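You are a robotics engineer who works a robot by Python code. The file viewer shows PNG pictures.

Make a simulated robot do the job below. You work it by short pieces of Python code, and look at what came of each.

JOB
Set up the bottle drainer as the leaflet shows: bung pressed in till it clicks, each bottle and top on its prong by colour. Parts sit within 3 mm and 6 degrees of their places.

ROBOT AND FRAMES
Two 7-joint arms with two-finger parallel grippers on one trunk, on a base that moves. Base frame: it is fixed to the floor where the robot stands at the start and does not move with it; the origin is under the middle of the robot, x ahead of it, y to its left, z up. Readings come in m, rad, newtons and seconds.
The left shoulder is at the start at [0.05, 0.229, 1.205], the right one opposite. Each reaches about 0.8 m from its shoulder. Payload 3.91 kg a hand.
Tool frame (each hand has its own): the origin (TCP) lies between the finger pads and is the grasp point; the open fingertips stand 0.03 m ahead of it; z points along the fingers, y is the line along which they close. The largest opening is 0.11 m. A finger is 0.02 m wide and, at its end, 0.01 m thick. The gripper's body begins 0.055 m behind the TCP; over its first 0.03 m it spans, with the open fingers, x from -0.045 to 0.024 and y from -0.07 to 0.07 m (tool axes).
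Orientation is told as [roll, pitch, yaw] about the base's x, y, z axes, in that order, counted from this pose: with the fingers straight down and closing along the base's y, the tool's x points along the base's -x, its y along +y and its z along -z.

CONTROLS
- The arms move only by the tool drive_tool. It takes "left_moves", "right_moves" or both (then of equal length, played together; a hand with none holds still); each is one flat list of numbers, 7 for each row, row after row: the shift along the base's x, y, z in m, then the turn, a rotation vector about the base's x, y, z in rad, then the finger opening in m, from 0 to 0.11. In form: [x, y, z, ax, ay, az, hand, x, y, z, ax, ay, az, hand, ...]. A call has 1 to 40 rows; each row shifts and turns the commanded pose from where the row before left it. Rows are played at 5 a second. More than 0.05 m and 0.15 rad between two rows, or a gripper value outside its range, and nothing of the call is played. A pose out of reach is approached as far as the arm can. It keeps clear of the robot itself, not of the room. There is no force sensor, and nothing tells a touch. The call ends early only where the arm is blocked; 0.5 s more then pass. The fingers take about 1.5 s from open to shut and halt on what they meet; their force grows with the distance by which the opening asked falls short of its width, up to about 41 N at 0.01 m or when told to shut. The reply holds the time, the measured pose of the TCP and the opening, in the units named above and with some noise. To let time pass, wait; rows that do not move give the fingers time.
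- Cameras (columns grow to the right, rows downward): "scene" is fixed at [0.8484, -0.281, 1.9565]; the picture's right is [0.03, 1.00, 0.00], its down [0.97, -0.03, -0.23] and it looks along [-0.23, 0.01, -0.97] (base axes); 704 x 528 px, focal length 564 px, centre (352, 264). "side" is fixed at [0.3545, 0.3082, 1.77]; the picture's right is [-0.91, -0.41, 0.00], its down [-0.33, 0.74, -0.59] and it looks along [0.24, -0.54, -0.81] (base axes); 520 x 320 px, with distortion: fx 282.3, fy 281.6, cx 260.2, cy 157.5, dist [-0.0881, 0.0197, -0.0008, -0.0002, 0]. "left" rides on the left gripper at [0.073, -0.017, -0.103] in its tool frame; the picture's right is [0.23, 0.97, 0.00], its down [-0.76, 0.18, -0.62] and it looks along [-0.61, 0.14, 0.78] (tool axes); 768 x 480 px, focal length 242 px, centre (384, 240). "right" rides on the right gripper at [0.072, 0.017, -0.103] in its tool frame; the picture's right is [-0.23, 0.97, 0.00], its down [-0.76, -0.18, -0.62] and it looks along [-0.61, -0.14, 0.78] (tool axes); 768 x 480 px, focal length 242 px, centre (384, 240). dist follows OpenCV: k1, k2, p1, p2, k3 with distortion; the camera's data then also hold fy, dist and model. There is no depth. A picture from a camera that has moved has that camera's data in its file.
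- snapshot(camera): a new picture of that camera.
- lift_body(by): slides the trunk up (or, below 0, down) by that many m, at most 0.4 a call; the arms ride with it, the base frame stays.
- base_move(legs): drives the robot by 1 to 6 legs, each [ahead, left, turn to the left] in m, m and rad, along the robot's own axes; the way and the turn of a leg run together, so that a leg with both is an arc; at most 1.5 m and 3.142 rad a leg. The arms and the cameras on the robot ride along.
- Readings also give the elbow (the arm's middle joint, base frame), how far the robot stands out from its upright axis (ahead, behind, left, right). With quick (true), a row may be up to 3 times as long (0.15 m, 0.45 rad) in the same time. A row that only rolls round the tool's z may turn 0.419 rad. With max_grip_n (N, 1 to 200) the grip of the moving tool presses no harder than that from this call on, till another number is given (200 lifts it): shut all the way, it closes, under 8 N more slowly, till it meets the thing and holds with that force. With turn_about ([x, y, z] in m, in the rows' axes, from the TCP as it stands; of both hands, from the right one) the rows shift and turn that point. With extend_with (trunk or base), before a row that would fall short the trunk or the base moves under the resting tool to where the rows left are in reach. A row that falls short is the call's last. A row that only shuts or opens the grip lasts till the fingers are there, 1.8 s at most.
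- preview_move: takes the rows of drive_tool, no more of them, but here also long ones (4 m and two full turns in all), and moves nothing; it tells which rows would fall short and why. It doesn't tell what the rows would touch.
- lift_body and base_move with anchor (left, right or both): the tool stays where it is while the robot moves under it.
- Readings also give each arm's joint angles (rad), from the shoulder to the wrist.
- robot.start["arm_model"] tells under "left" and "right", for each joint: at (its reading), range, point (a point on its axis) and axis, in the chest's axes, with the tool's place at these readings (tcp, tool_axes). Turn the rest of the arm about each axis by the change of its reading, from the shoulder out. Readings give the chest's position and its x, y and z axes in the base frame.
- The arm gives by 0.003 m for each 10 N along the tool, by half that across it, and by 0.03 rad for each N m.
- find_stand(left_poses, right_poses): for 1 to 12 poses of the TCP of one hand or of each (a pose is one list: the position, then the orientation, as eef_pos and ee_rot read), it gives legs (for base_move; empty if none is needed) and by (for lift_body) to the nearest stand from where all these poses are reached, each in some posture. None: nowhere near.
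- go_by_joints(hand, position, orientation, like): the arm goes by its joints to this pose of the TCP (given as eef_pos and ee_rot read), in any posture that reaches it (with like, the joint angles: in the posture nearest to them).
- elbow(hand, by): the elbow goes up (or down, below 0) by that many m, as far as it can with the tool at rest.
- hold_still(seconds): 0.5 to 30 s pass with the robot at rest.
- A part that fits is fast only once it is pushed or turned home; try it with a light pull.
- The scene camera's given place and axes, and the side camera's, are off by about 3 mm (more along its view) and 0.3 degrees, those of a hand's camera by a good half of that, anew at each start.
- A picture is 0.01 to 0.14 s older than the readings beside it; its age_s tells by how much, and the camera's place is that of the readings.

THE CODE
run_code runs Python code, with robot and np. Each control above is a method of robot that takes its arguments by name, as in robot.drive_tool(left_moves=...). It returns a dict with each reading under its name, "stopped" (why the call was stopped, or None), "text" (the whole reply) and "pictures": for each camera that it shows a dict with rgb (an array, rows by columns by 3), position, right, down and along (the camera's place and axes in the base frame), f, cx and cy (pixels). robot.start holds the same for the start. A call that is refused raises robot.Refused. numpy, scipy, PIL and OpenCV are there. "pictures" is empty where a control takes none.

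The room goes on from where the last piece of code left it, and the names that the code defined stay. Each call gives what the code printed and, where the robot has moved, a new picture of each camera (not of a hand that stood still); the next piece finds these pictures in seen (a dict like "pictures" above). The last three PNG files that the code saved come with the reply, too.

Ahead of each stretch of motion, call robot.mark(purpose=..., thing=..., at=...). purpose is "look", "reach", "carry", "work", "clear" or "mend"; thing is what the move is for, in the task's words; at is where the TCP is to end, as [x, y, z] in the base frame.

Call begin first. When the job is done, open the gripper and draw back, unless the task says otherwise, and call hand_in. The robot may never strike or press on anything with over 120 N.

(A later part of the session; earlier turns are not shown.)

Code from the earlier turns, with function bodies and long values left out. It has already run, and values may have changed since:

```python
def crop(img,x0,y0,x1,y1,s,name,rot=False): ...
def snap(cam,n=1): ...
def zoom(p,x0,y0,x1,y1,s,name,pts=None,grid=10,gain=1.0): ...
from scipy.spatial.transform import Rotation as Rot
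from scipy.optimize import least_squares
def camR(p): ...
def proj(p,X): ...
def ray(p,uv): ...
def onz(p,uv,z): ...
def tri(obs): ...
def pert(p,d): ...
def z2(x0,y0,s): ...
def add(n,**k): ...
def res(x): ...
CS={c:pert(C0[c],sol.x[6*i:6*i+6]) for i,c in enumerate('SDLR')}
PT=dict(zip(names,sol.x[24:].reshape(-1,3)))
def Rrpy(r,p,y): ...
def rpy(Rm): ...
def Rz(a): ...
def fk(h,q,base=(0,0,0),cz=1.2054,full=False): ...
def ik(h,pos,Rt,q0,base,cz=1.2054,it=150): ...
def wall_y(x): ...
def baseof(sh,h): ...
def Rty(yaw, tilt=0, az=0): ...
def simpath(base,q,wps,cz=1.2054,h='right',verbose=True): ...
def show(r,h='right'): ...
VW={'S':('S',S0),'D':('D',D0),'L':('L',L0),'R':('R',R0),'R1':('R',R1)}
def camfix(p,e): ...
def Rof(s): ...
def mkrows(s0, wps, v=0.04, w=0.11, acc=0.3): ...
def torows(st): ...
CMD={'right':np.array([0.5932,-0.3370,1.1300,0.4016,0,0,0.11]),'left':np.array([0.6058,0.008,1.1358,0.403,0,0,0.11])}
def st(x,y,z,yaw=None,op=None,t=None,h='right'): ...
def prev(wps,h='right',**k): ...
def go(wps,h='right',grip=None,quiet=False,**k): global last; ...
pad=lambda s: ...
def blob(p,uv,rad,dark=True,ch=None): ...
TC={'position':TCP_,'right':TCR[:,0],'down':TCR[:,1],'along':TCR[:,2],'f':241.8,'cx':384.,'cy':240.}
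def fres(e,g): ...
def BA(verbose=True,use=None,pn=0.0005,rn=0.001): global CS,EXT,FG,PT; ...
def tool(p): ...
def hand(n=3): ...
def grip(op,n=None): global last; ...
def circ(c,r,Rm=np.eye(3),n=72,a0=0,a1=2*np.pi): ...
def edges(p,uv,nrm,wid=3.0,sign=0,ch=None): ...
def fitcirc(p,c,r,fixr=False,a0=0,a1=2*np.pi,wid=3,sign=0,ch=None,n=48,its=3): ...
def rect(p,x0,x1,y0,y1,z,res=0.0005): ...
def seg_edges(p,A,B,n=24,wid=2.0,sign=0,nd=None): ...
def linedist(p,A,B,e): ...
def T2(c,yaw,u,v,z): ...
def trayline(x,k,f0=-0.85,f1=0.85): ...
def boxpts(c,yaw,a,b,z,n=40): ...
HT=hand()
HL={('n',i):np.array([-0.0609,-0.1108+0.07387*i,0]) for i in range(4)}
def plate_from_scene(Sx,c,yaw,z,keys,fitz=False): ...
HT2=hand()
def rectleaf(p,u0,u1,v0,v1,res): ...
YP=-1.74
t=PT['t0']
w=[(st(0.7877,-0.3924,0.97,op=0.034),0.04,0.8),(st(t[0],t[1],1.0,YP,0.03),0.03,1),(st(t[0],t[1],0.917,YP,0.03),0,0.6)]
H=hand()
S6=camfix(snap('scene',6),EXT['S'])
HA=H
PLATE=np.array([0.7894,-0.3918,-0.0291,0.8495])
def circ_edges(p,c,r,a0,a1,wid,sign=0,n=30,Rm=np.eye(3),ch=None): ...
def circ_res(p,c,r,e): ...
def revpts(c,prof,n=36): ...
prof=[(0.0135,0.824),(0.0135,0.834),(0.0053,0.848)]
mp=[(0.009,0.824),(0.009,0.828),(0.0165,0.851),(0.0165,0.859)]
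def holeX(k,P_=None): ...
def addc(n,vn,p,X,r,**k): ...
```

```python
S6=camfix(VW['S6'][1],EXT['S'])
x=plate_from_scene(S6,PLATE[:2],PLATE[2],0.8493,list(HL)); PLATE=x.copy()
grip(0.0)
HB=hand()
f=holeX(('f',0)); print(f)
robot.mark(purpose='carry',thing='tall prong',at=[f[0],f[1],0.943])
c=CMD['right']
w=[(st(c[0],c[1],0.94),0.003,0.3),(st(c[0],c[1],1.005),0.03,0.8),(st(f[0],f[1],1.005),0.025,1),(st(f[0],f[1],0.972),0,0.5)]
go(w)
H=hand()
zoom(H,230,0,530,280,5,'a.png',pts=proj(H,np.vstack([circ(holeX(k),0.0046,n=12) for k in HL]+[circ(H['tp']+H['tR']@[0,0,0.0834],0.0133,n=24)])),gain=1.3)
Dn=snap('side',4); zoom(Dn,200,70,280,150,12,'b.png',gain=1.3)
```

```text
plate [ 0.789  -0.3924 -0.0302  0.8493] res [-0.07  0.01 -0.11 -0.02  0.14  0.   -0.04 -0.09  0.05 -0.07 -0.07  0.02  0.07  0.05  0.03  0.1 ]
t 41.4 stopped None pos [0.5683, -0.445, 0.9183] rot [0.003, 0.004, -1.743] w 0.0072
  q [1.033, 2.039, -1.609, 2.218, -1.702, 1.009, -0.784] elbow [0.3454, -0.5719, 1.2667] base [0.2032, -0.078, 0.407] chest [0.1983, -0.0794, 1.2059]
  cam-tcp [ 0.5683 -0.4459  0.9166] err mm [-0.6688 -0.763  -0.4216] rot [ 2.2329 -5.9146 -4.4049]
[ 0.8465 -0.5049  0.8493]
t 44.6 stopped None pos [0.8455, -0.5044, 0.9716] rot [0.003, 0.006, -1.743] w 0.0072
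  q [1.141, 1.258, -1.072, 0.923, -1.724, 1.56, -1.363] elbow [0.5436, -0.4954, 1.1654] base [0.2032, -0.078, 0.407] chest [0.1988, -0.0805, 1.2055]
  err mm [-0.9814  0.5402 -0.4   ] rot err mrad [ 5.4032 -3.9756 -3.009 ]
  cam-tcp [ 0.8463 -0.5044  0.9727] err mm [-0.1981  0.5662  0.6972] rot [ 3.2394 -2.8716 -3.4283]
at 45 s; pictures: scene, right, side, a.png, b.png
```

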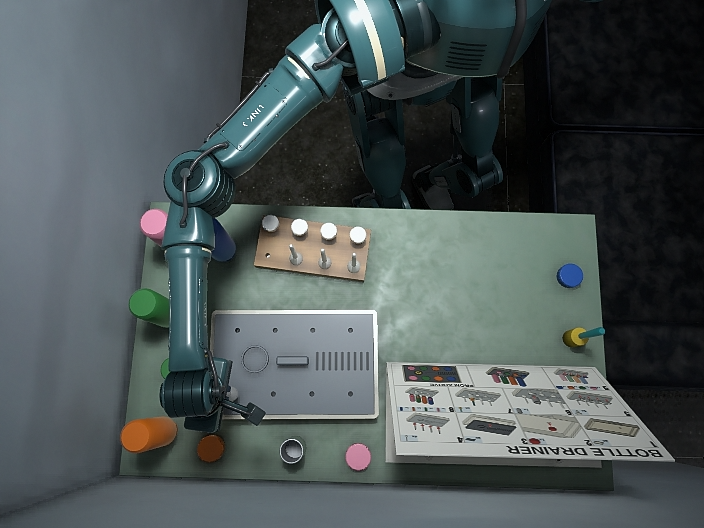

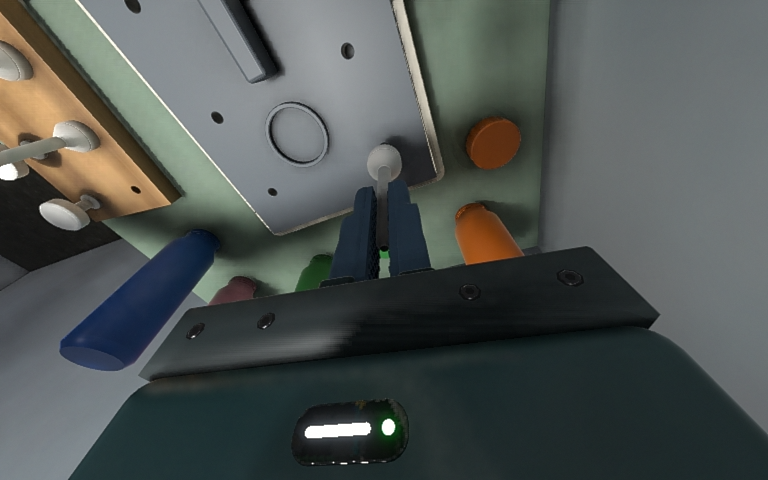

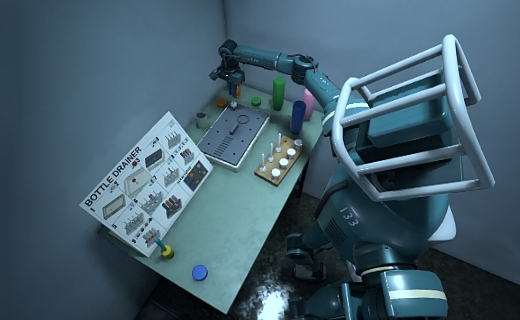

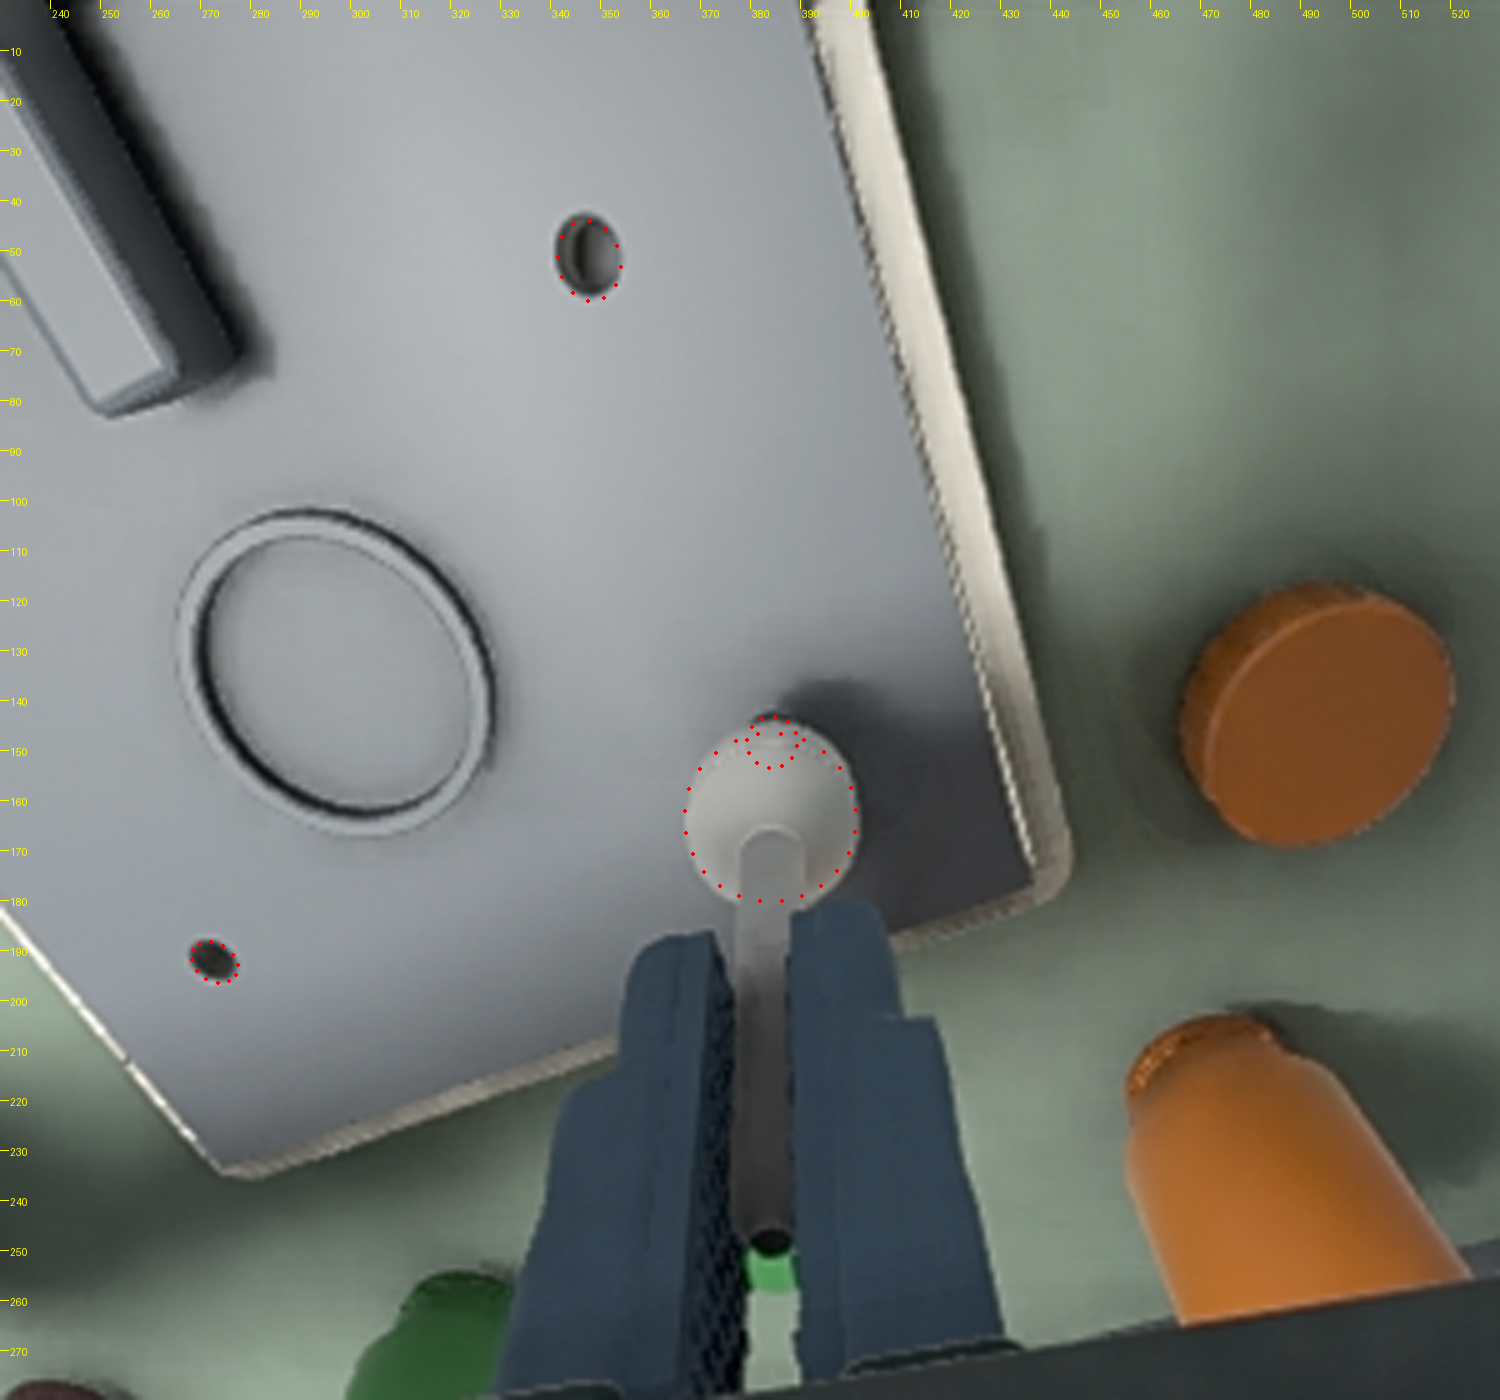

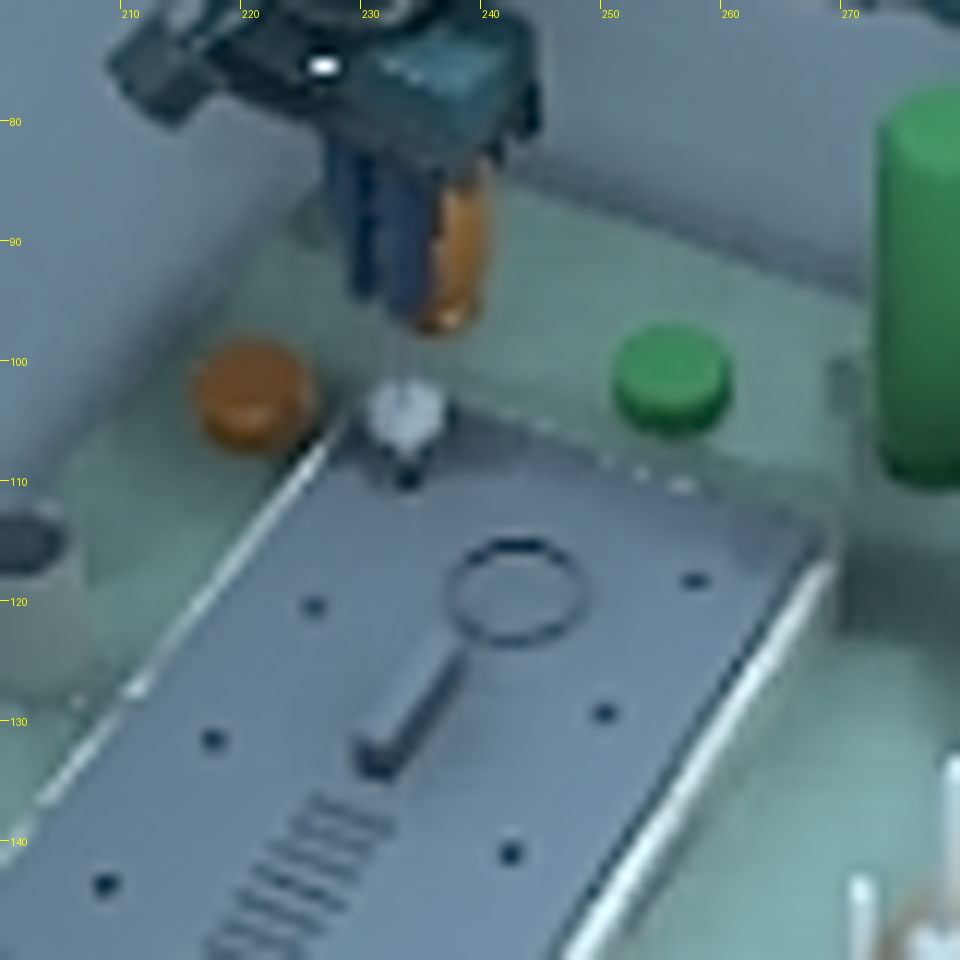

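```python
def visible(p,X,margin=10):
    u,v=proj(p,X)[0]; q=(X-p['position'])@camR(p)
    if q[2]<0.02 or not(margin<u<768-margin and v>margin): return False
    return v<min(308-(u-190)*0.152,330)-margin if 190<u<590 else v<(247+(u-590)*0.9-margin if u>=590 else 308+(190-u)*1.3-margin)
def register(p,keys,verbose=True):
    ob=[];Xs=[];ks_=[]
    for k in keys:
        X=holeX(k)
        if not visible(p,X,8): continue
        c,r,m,_=fitcirc(p,X,0.0046,sign=1,wid=3.5)
        if abs(r-0.0046)<0.0005 and m<0.2 and np.linalg.norm(c-X)<0.005: ob.append(proj(p,c)[0]); Xs.append(X); ks_.append(k)
    ob=np.array(ob);Xs=np.array(Xs)
    s=least_squares(lambda d:np.r_[((proj(pert(p,d),Xs)-ob)/0.15).ravel(),d[:3]/0.001,d[3:]/0.0015],np.zeros(6),x_scale=0.001)
    q=pert(p,s.x); dR=Rot.from_rotvec(s.x[3:]).as_matrix(); q['tR']=dR@p['tR']; q['tp']=q['position']+dR@(p['tp']-p['position'])
    if verbose: print('  reg',ks_,np.round(s.x*1000,2),'res px',np.round(s.fun[:-6]*0.15,2),'tcp',q['tp'])
    return q
def silfit(p,c0,prof,skip=None,wid=2.5,fits=False,Rm=None,n=72,ch=None,sign=0):
    # c0: world point on the axis; prof: (r,dz) circles
    c=np.array(c0,float); Rm=np.eye(3) if Rm is None else Rm
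    def pts(x): return proj(p,np.vstack([circ(np.r_[x[:2],c[2]]+Rm@[0,0,dz],r+x[2],Rm,120) for r,dz in prof]))
    x=np.r_[c[:2],0.]
    th=np.linspace(0,2*np.pi,n,endpoint=False); N=np.c_[np.cos(th),np.sin(th)]
    if skip is not None: N=N[[not skip(np.degrees(t)) for t in th]]
    for it in range(3):
        U=pts(x); sup=U[np.argmax(U@N.T,0)]; e,sc=edges(p,sup,N,wid if it==0 else 1.6,sign,ch)
        s=least_squares(lambda x:np.r_[(e*N).sum(1)-(pts(x)@N.T).max(0),x[2]*(100 if fits else 1e5)],x,loss='cauchy',f_scale=0.3,x_scale=0.001); x=s.x
    return np.r_[x[:2],c[2]],x[2],np.median(np.abs(s.fun)),e
BP=[(0.0133,0),(0.0133,-0.010)]
def prong_off(H,k,zr,keys,name='a.png'):
    Q=register(H,keys)
    c0=Q['tp']+Q['tR']@[0,0,zr]
    c,dr,m,e=silfit(Q,c0,BP,skip=lambda t:55<t<125,fits=True)
    tl=Q['tR'].T@(c-Q['tp']); pin=c+Q['tR']@[tl[0]*0.1,0,0.022]
    d=holeX(k)-pin
    print('  base in tool',tl*1000,'dr %.2f m %.2f'%(dr*1000,m),'hole-pin mm',d*1000)
    zoom(Q,340,115,430,205,10,name,pts=np.r_[e,proj(Q,circ(holeX(k),0.0046,n=12))],gain=1.3)
    return d,Q
d,Q=prong_off(H,('f',0),0.0834,[('f',1),('f',2),('n',0),('n',1),('n',2)])
for p in (HA,HB):
    c,dr,m,e=silfit(p,p['tp']+p['tR']@[0,0,0.0834],BP,skip=lambda t:55<t<125,fits=True); print(p['tR'].T@(c-p['tp'])*1000,dr,m)
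```

```text
reg [('f', 1), ('n', 0), ('n', 1)] [-0.16 -0.56 -0.27 -0.33 -0.04 -0.3 ] res px [-0.01  0.03  0.02  0.03  0.   -0.05] tcp [ 0.8461 -0.505   0.9724]
  base in tool [-1.6287  0.0576 83.3947] dr 0.17 m 0.15 hole-pin mm [  0.3212   1.4901 -17.7433]
[-1.7233 -0.1486 83.3936] 0.00020431069445572944 0.13040839426230377
[-1.5139 -0.1043 83.3946] 0.00021926033331899712 0.14499300877233168
at 45 s; pictures: a.png
```

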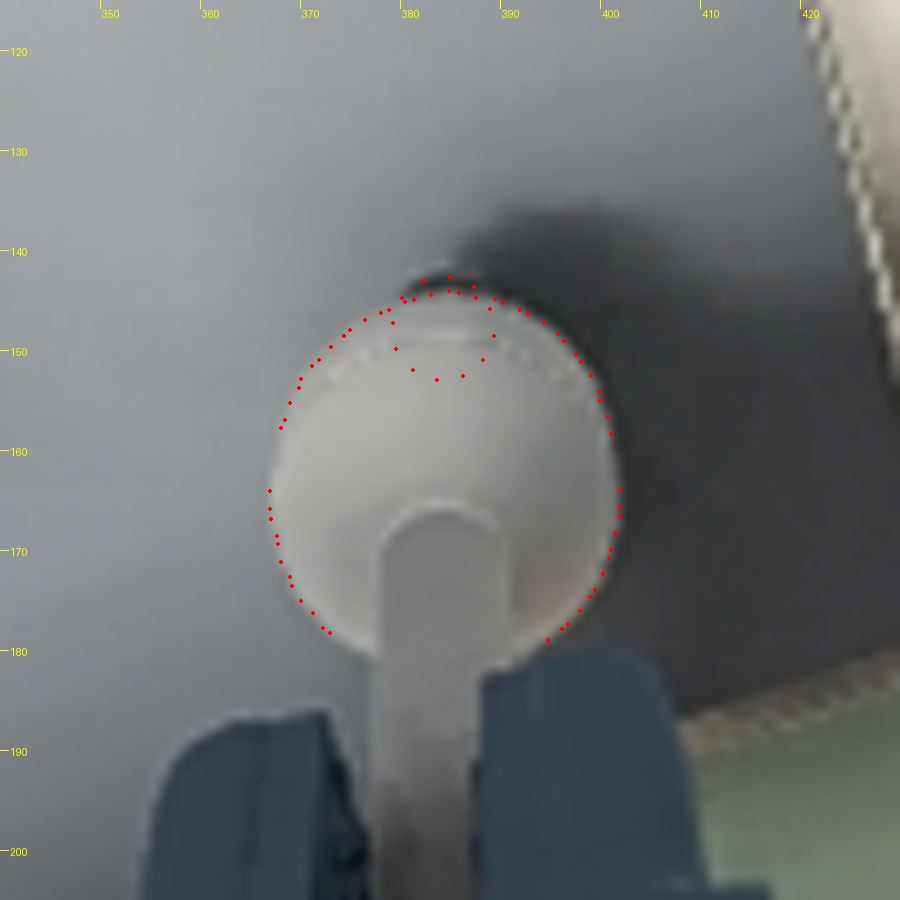

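```python
S7=camfix(snap('scene',6),EXT['S'])
c1=fitcirc(S7,[0.5688,-0.446,0.824],0.0046,sign=1,wid=1.6); c2=fitcirc(Q,[0.5688,-0.446,0.824],0.0046,sign=1,wid=3); print(c1[:3],c2[:3])
print('rack hole',tri([(S7,proj(S7,c1[0])[0]),(Q,proj(Q,c2[0])[0])]))
A=CS['HA']
for z in (0.832,0.834,0.836):
    print(z,[ (np.round(r_[0][:2],4),round(r_[1]*1000,2),round(r_[2],2)) for r_ in [silfit(A,[0.5688,-0.446,z],BP,skip=lambda t:55<t<125,fits=True),silfit(A,[0.579,-0.387,z],BP,skip=lambda t:85<t<170,fits=True),
       silfit(CS['HT'],[0.579,-0.387,z],BP,skip=lambda t:t<110 or t>330,fits=True),silfit(CS['HT'],[0.589,-0.328,z],BP,skip=lambda t:t<100 or t>350,fits=True),silfit(Q,[0.579,-0.387,z],BP,skip=lambda t:100<t<230,fits=True)]])
for uv in [(384,248.5)]:
    d_=ray(camfix(TC,EXT['R']),uv)[0]; o=camfix(TC,EXT['R'])['position']; print('tip in tool',o+d_*(-0.0155-o[2])/d_[2])
```

```text
(array([ 0.5682, -0.4457,  0.824 ]), np.float64(0.0045628260600976975), np.float64(0.30515869865954104)) (array([ 0.5679, -0.446 ,  0.824 ]), np.float64(0.004509976800056944), np.float64(0.08350495638651283))
rack hole [ 0.5683 -0.4458  0.8242]
0.832 [(array([ 0.5685, -0.4469]), np.float64(0.36), np.float64(0.14)), (array([ 0.5785, -0.3871]), np.float64(0.3), np.float64(0.18)), (array([ 0.5769, -0.3862]), np.float64(0.19), np.float64(0.08)), (array([ 0.5871, -0.3263]), np.float64(0.22), np.float64(0.1)), (array([ 0.5755, -0.3863]), np.float64(0.22), np.float64(0.13))]
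0.834 [(array([ 0.5688, -0.4462]), np.float64(0.2), np.float64(0.14)), (array([ 0.5787, -0.387 ]), np.float64(0.16), np.float64(0.18)), (array([ 0.5791, -0.387 ]), np.float64(0.01), np.float64(0.08)), (array([ 0.5892, -0.3279]), np.float64(0.04), np.float64(0.09)), (array([ 0.5779, -0.3867]), np.float64(0.1), np.float64(0.13))]
0.836 [(array([ 0.5691, -0.4455]), np.float64(0.05), np.float64(0.13)), (array([ 0.5789, -0.3869]), np.float64(0.01), np.float64(0.18)), (array([ 0.5813, -0.3879]), np.float64(-0.16), np.float64(0.1)), (array([ 0.5913, -0.3294]), np.float64(-0.13), np.float64(0.08)), (array([ 0.5803, -0.3872]), np.float64(-0.02), np.float64(0.13))]
tip in tool [-0.001  -0.0001 -0.0155]
at 45 s; pictures: none, as the robot has not moved
```

```python
c=CMD['right']
go([(st(c[0]+0.0003,c[1]+0.0014,0.966),0.002,0.2),(st(c[0]+0.0003,c[1]+0.0014,0.961),0,0.12)])
H=hand(); d,Q=prong_off(H,('f',0),0.0832,[('f',1),('f',2),('n',0),('n',1),('n',2)])
```

```text
t 45.5 stopped None pos [0.8461, -0.5039, 0.962] rot [0.003, 0.006, -1.743] w 0.0072
  q [1.119, 1.253, -1.075, 0.92, -1.716, 1.534, -1.361] elbow [0.5409, -0.4971, 1.1642] base [0.2032, -0.078, 0.407] chest [0.1989, -0.0806, 1.2055]
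  err mm [-0.6814 -0.3598  1.    ] rot err mrad [ 5.4032 -3.9756 -3.009 ]
  cam-tcp [ 0.8468 -0.5042  0.962 ] err mm [-0.0306 -0.6218  0.9808] rot [ 2.387  -5.47   -3.4579]
  reg [('f', 1), ('n', 0), ('n', 1)] [-0.76  0.49 -0.16  0.26  0.23  0.01] res px [-0.03  0.01  0.04  0.02 -0.01 -0.04] tcp [ 0.846  -0.5036  0.9618]
  base in tool [-1.5612  0.0967 83.195 ] dr 0.15 m 0.14 hole-pin mm [ 0.1586  0.1363 -7.307 ]
at 46 s; pictures: scene, right, side, a.png
```

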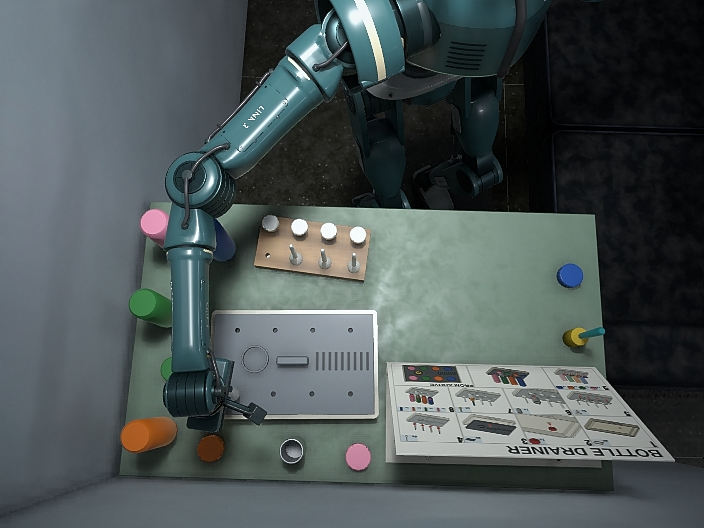

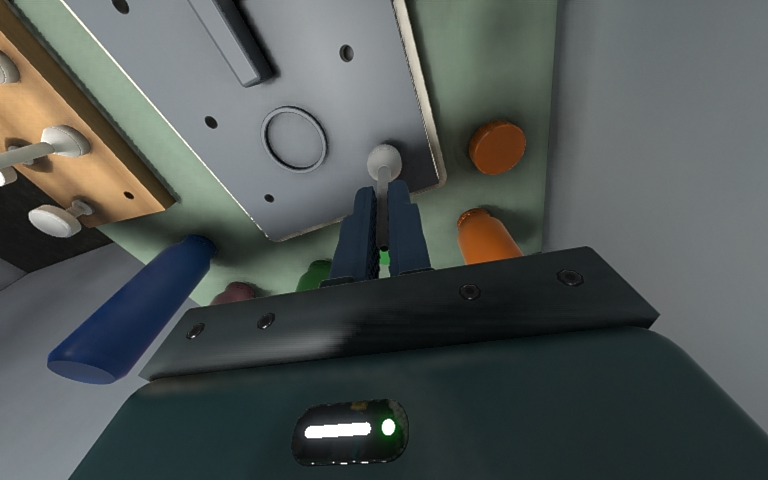

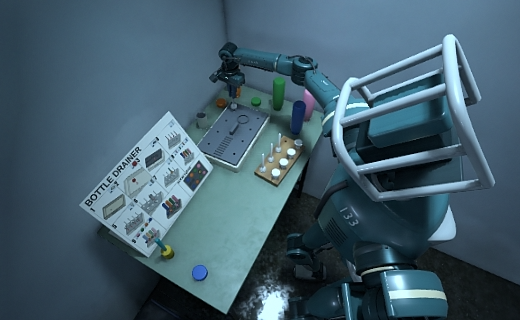

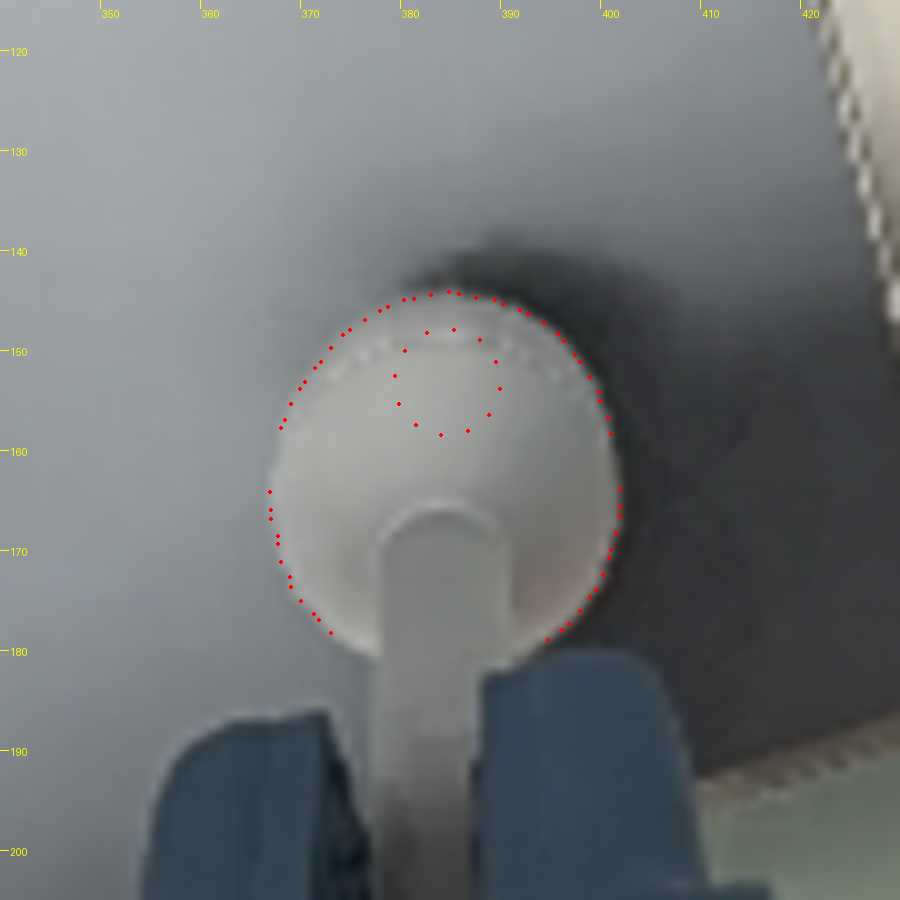

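```python
c=CMD['right']
robot.mark(purpose='work',thing='tall prong',at=[f[0],f[1],0.9427])
go([(st(c[0]+0.0001,c[1]+0.0001,0.9395),0,0.12)])
H=hand(); d,Q=prong_off(H,('f',0),0.0832,[('f',1),('f',2),('n',0),('n',1),('n',2)])
```

```text
t 46.8 stopped None pos [0.8453, -0.5032, 0.9406] rot [0.003, 0.004, -1.743] w 0.0072
  q [1.08, 1.239, -1.082, 0.899, -1.703, 1.487, -1.368] elbow [0.5418, -0.4921, 1.1586] base [0.2032, -0.078, 0.407] chest [0.1983, -0.0803, 1.2056]
  err mm [-1.5814  0.2402  1.1   ] rot err mrad [ 3.4322 -3.6359 -3.006 ]
  cam-tcp [ 0.8458 -0.503   0.9422] err mm [-1.1255  0.3954  2.6609] rot [ 1.3857 -5.0375 -4.1877]
  reg [('f', 1), ('n', 0), ('n', 1)] [ 0.11 -0.23  0.31  0.11  0.05  0.51] res px [-0.   -0.    0.05 -0.01 -0.03  0.02] tcp [ 0.8459 -0.5033  0.9425]
  base in tool [-1.4645 -0.0189 83.1965] dr 0.17 m 0.12 hole-pin mm [ 0.3568 -0.2325 12.0309]
at 47 s; pictures: scene, right, side, a.png
```

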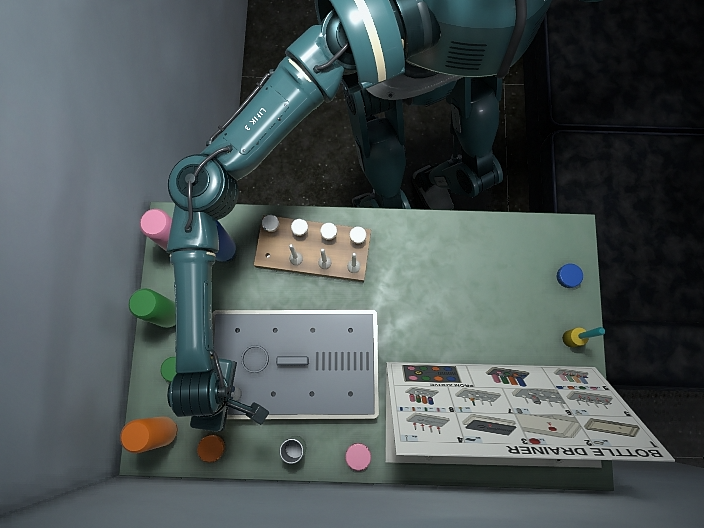

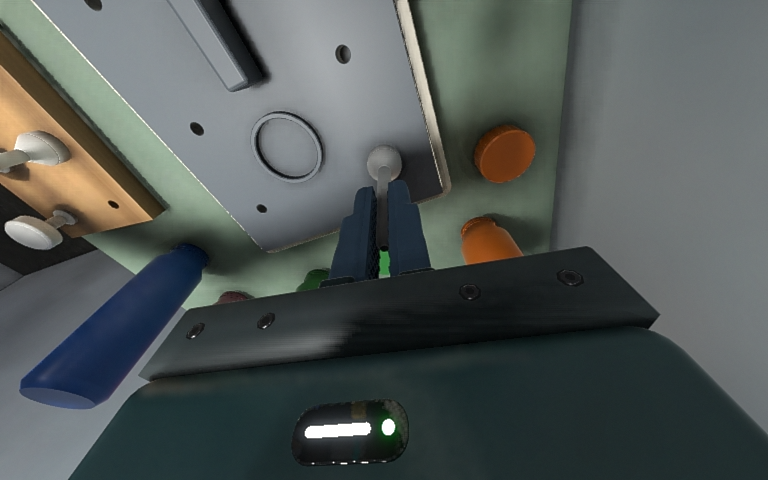

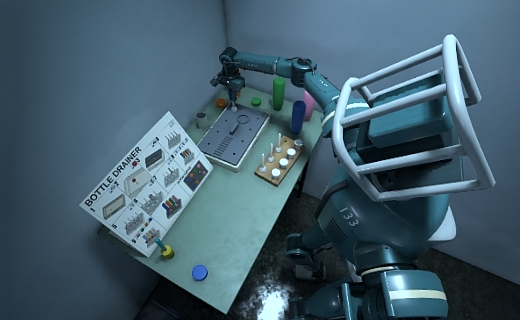

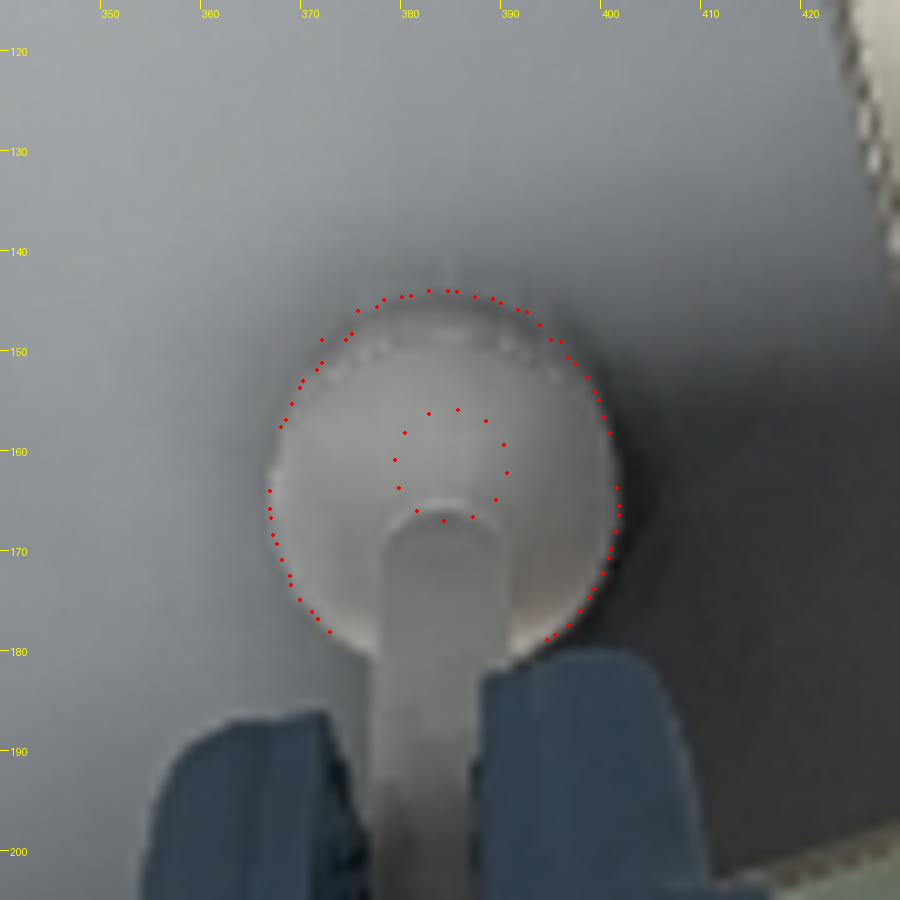

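```python
def release(thing,op,z=None):
    c=CMD['right']; robot.mark(purpose='clear',thing=thing,at=[float(c[0]),float(c[1]),float(c[2])])
    go([(st(c[0],c[1],c[2]+0.002 if z is None else z,op=op),0,1.0)],quiet=True)
def fetch_tall(i,k):
    global HB,ZR
    t=PT['t%d'%i]; c=CMD['right'].copy()
    robot.mark(purpose='reach',thing='tall prong',at=[t[0],t[1],0.917])
    go([(st(c[0],c[1],1.012),0.02,0.8),(st(t[0],t[1],0.995,op=0.026),0.025,1),(st(t[0]+0.0003,t[1],0.917,op=0.026),0,0.6)],quiet=True)
    HA_=hand()
    cb,dr,m,e=silfit(HA_,[t[0],t[1],0.8343],BP,skip=lambda t:55<t<125,fits=True); tl=HA_['tR'].T@(cb-HA_['tp']); print('  in tool',tl*1000,dr*1000,m)
    assert abs(tl[0])<0.004 and abs(tl[1])<0.002 and m<0.4
    ZR=0.5*(HA_['tp'][2]+0.9174)-0.8343
    grip(0.0); HB=hand()
    cb,dr,m,e=silfit(HB,HB['tp']+HB['tR']@[0,0,ZR],BP,skip=lambda t:55<t<125,fits=True); tl=HB['tR'].T@(cb-HB['tp']); print('  held in tool',tl*1000,dr*1000,m)
    f=holeX(k); off=Rof(CMD['right'])@[tl[0]*1.1,tl[1],0]; g=f-off+[0.0002,0.0,0]
    robot.mark(purpose='carry',thing='tall prong',at=[g[0],g[1],0.943]); c=CMD['right'].copy()
    go([(st(c[0],c[1],0.94),0.003,0.3),(st(c[0],c[1],1.005),0.03,0.8),(st(g[0],g[1],1.005),0.025,1),(st(g[0],g[1],0.9635),0,0.5)])
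def insert_tall(k,d,keys):
    c=CMD['right'].copy(); f=holeX(k)
    robot.mark(purpose='work',thing='tall prong',at=[f[0],f[1],0.9427])
    go([(st(c[0]+d[0],c[1]+d[1],0.960),0.001,0.08),(st(c[0]+d[0],c[1]+d[1],0.9395),0,0.12)])
    return prong_off(hand(),k,ZR,keys,'b.png')
release('tall prong',0.026)
fetch_tall(1,('f',1))
keys=[('f',2),('f',3),('n',0),('n',1),('n',2),('n',3)]
d,Q=prong_off(hand(),('f',1),ZR,keys)
```

```text
cam-tcp [ 0.5784 -0.3876  0.9173] err mm [-0.6922 -0.7771  0.3434] rot [ 0.8479 -3.433  -3.2928]
  in tool [ 0.5072 -0.4945 83.043 ] 0.1660401631929014 0.12109636389862999
t 53.0 stopped None pos [0.5776, -0.3886, 0.9182] rot [0.001, 0.002, -1.743] w 0.0074
  q [0.988, 1.895, -1.513, 2.29, -1.777, 1.079, -0.543] elbow [0.3874, -0.5724, 1.2548] base [0.2032, -0.078, 0.407] chest [0.1979, -0.0793, 1.207]
  cam-tcp [ 0.5783 -0.3878  0.9173] err mm [-0.7075 -0.9027  0.2644] rot [ 0.5779 -3.3394 -3.3737]
  held in tool [ 0.7469 -0.1463 83.0721] 0.1840995872614457 0.10141968193931916
t 56.2 stopped None pos [0.8476, -0.4332, 0.9642] rot [0.001, 0.002, -1.743] w 0.0074
  q [1.117, 1.218, -1.072, 1.105, -1.738, 1.562, -1.148] elbow [0.5513, -0.4842, 1.1575] base [0.2032, -0.078, 0.407] chest [0.1983, -0.0792, 1.2055]
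  err mm [-1.3177 -1.2617  0.7   ] rot err mrad [ 1.8011 -1.3252 -3.001 ]
  cam-tcp [ 0.8481 -0.4335  0.9639] err mm [-0.7808 -1.5467  0.417 ] rot [-0.9943 -1.7622 -0.936 ]
  reg [('f', 2), ('n', 0), ('n', 1), ('n', 2)] [-0.13  0.75  0.13  0.5   0.15 -1.23] res px [ 0.02  0.07  0.08  0.02 -0.05 -0.04 -0.05 -0.07] tcp [ 0.8479 -0.4326  0.964 ]
  base in tool [ 0.7018  0.1041 83.0717] dr 0.08 m 0.22 hole-pin mm [ 0.3943  0.8522 -9.6508]
at 56 s; pictures: scene, right, side, a.png
```

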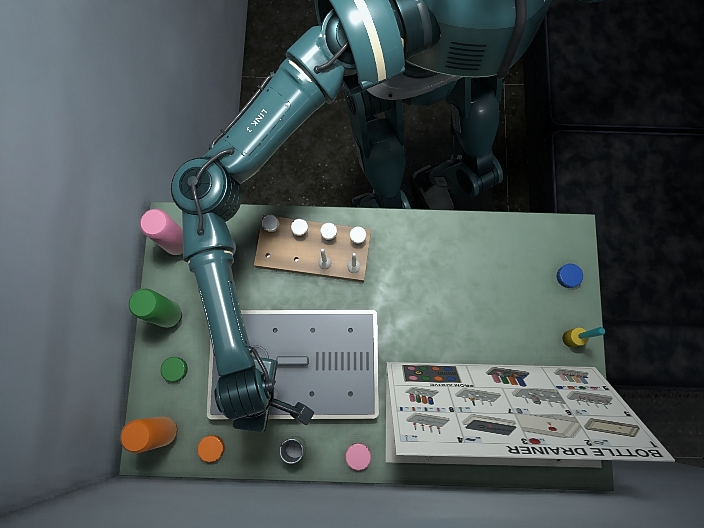

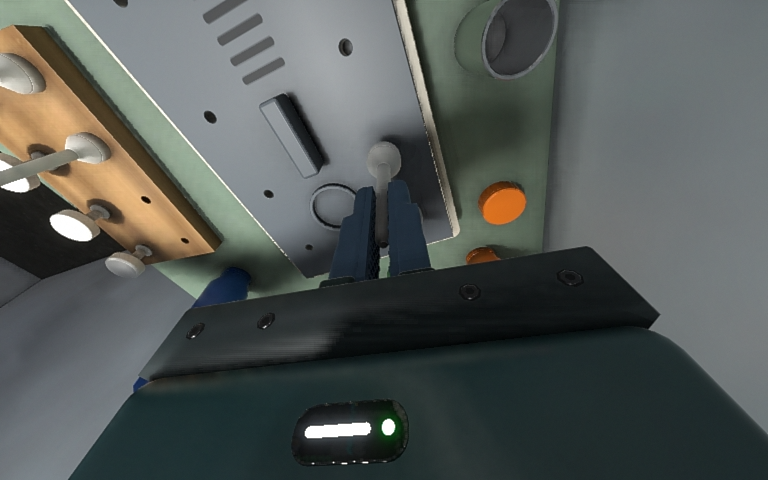

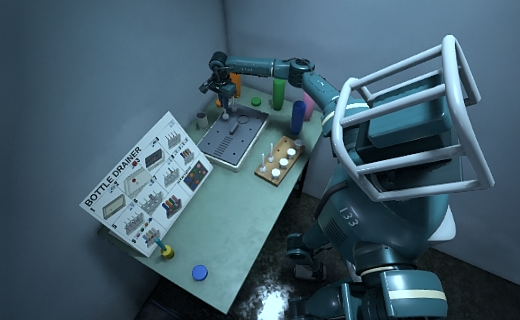

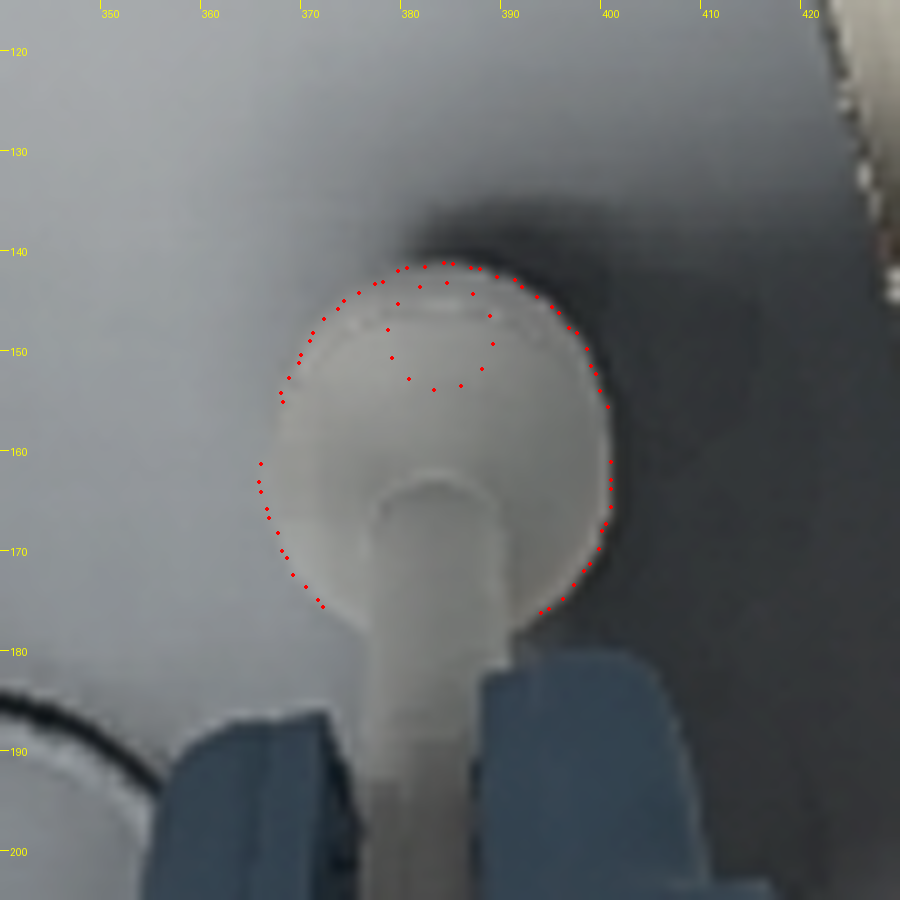

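```python
d,Q=insert_tall(('f',1),d,keys)
assert d[2]>0.0105 and np.linalg.norm(d[:2])<0.0012
release('tall prong',0.026)
fetch_tall(2,('f',2))
keys=[('f',3),('n',0),('n',1),('n',2),('n',3)]
d,Q=prong_off(hand(),('f',2),ZR,keys)
```

```text
t 57.7 stopped None pos [0.8473, -0.4303, 0.943] rot [0.003, 0.004, -1.743] w 0.0074
  q [1.115, 1.206, -1.141, 1.08, -1.71, 1.494, -1.152] elbow [0.5549, -0.4879, 1.157] base [0.2032, -0.078, 0.407] chest [0.1978, -0.0788, 1.2061]
  err mm [-2.012   0.7862  3.5   ] rot err mrad [ 3.4322 -3.6359 -3.006 ]
  cam-tcp [ 0.8486 -0.4323  0.9434] err mm [-0.6855 -1.2152  3.9337] rot [ 0.8659 -3.7267 -4.0893]
  reg [('f', 2), ('n', 0), ('n', 1), ('n', 2)] [-0.15  0.7  -0.52  0.6  -0.33  1.11] res px [-0.08  0.07  0.21  0.08 -0.01 -0.08 -0.05 -0.09] tcp [ 0.8486 -0.4316  0.9429]
  base in tool [ 0.6897  0.0267 83.0733] dr 0.07 m 0.14 hole-pin mm [-0.4501 -0.4319 11.5023]
  cam-tcp [ 0.5889 -0.3288  0.9178] err mm [-0.1281 -1.0258  0.7573] rot [ 0.1962 -1.0118 -5.031 ]
  in tool [ 0.2951  0.2333 83.4577] 0.2048839375560095 0.12220257655081923
t 62.9 stopped None pos [0.5872, -0.3291, 0.9171] rot [0.0, 0.0, -1.745] w 0.0073
  q [0.862, 1.716, -1.319, 2.33, -1.822, 1.182, -0.319] elbow [0.4402, -0.563, 1.2255] base [0.2032, -0.078, 0.407] chest [0.1981, -0.08, 1.2047]
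  cam-tcp [ 0.5888 -0.329   0.9178] err mm [-0.2274 -1.1382  0.7653] rot [ 0.0198 -1.1511 -5.233 ]
  held in tool [ 0.6097 -0.1028 83.2787] 0.1854618602885143 0.14881184674533188
t 66.2 stopped None pos [0.8505, -0.358, 0.9644] rot [0.0, 0.0, -1.745] w 0.0073
  q [1.19, 1.134, -1.154, 1.204, -1.744, 1.58, -0.96] elbow [0.5703, -0.466, 1.1552] base [0.2032, -0.078, 0.407] chest [0.1991, -0.0786, 1.2032]
  err mm [-0.6308 -0.054   0.9   ] rot err mrad [ 0.  0. -5.]
  cam-tcp [ 0.8491 -0.3577  0.9645] err mm [-2.0418  0.2111  1.0154] rot [-0.7018 -1.1151 -5.0642]
  reg [('f', 3), ('n', 1), ('n', 2), ('n', 3)] [ 0.84 -0.67  0.27  0.04 -0.36  1.14] res px [-0.01  0.01  0.05  0.    0.07 -0.   -0.06  0.  ] tcp [ 0.85   -0.3584  0.9648]
  base in tool [ 0.8026 -0.0149 83.2783] dr 0.19 m 0.15 hole-pin mm [  0.6101   0.3626 -10.1938]
at 66 s; pictures: scene, right, side, b.png, a.png
```

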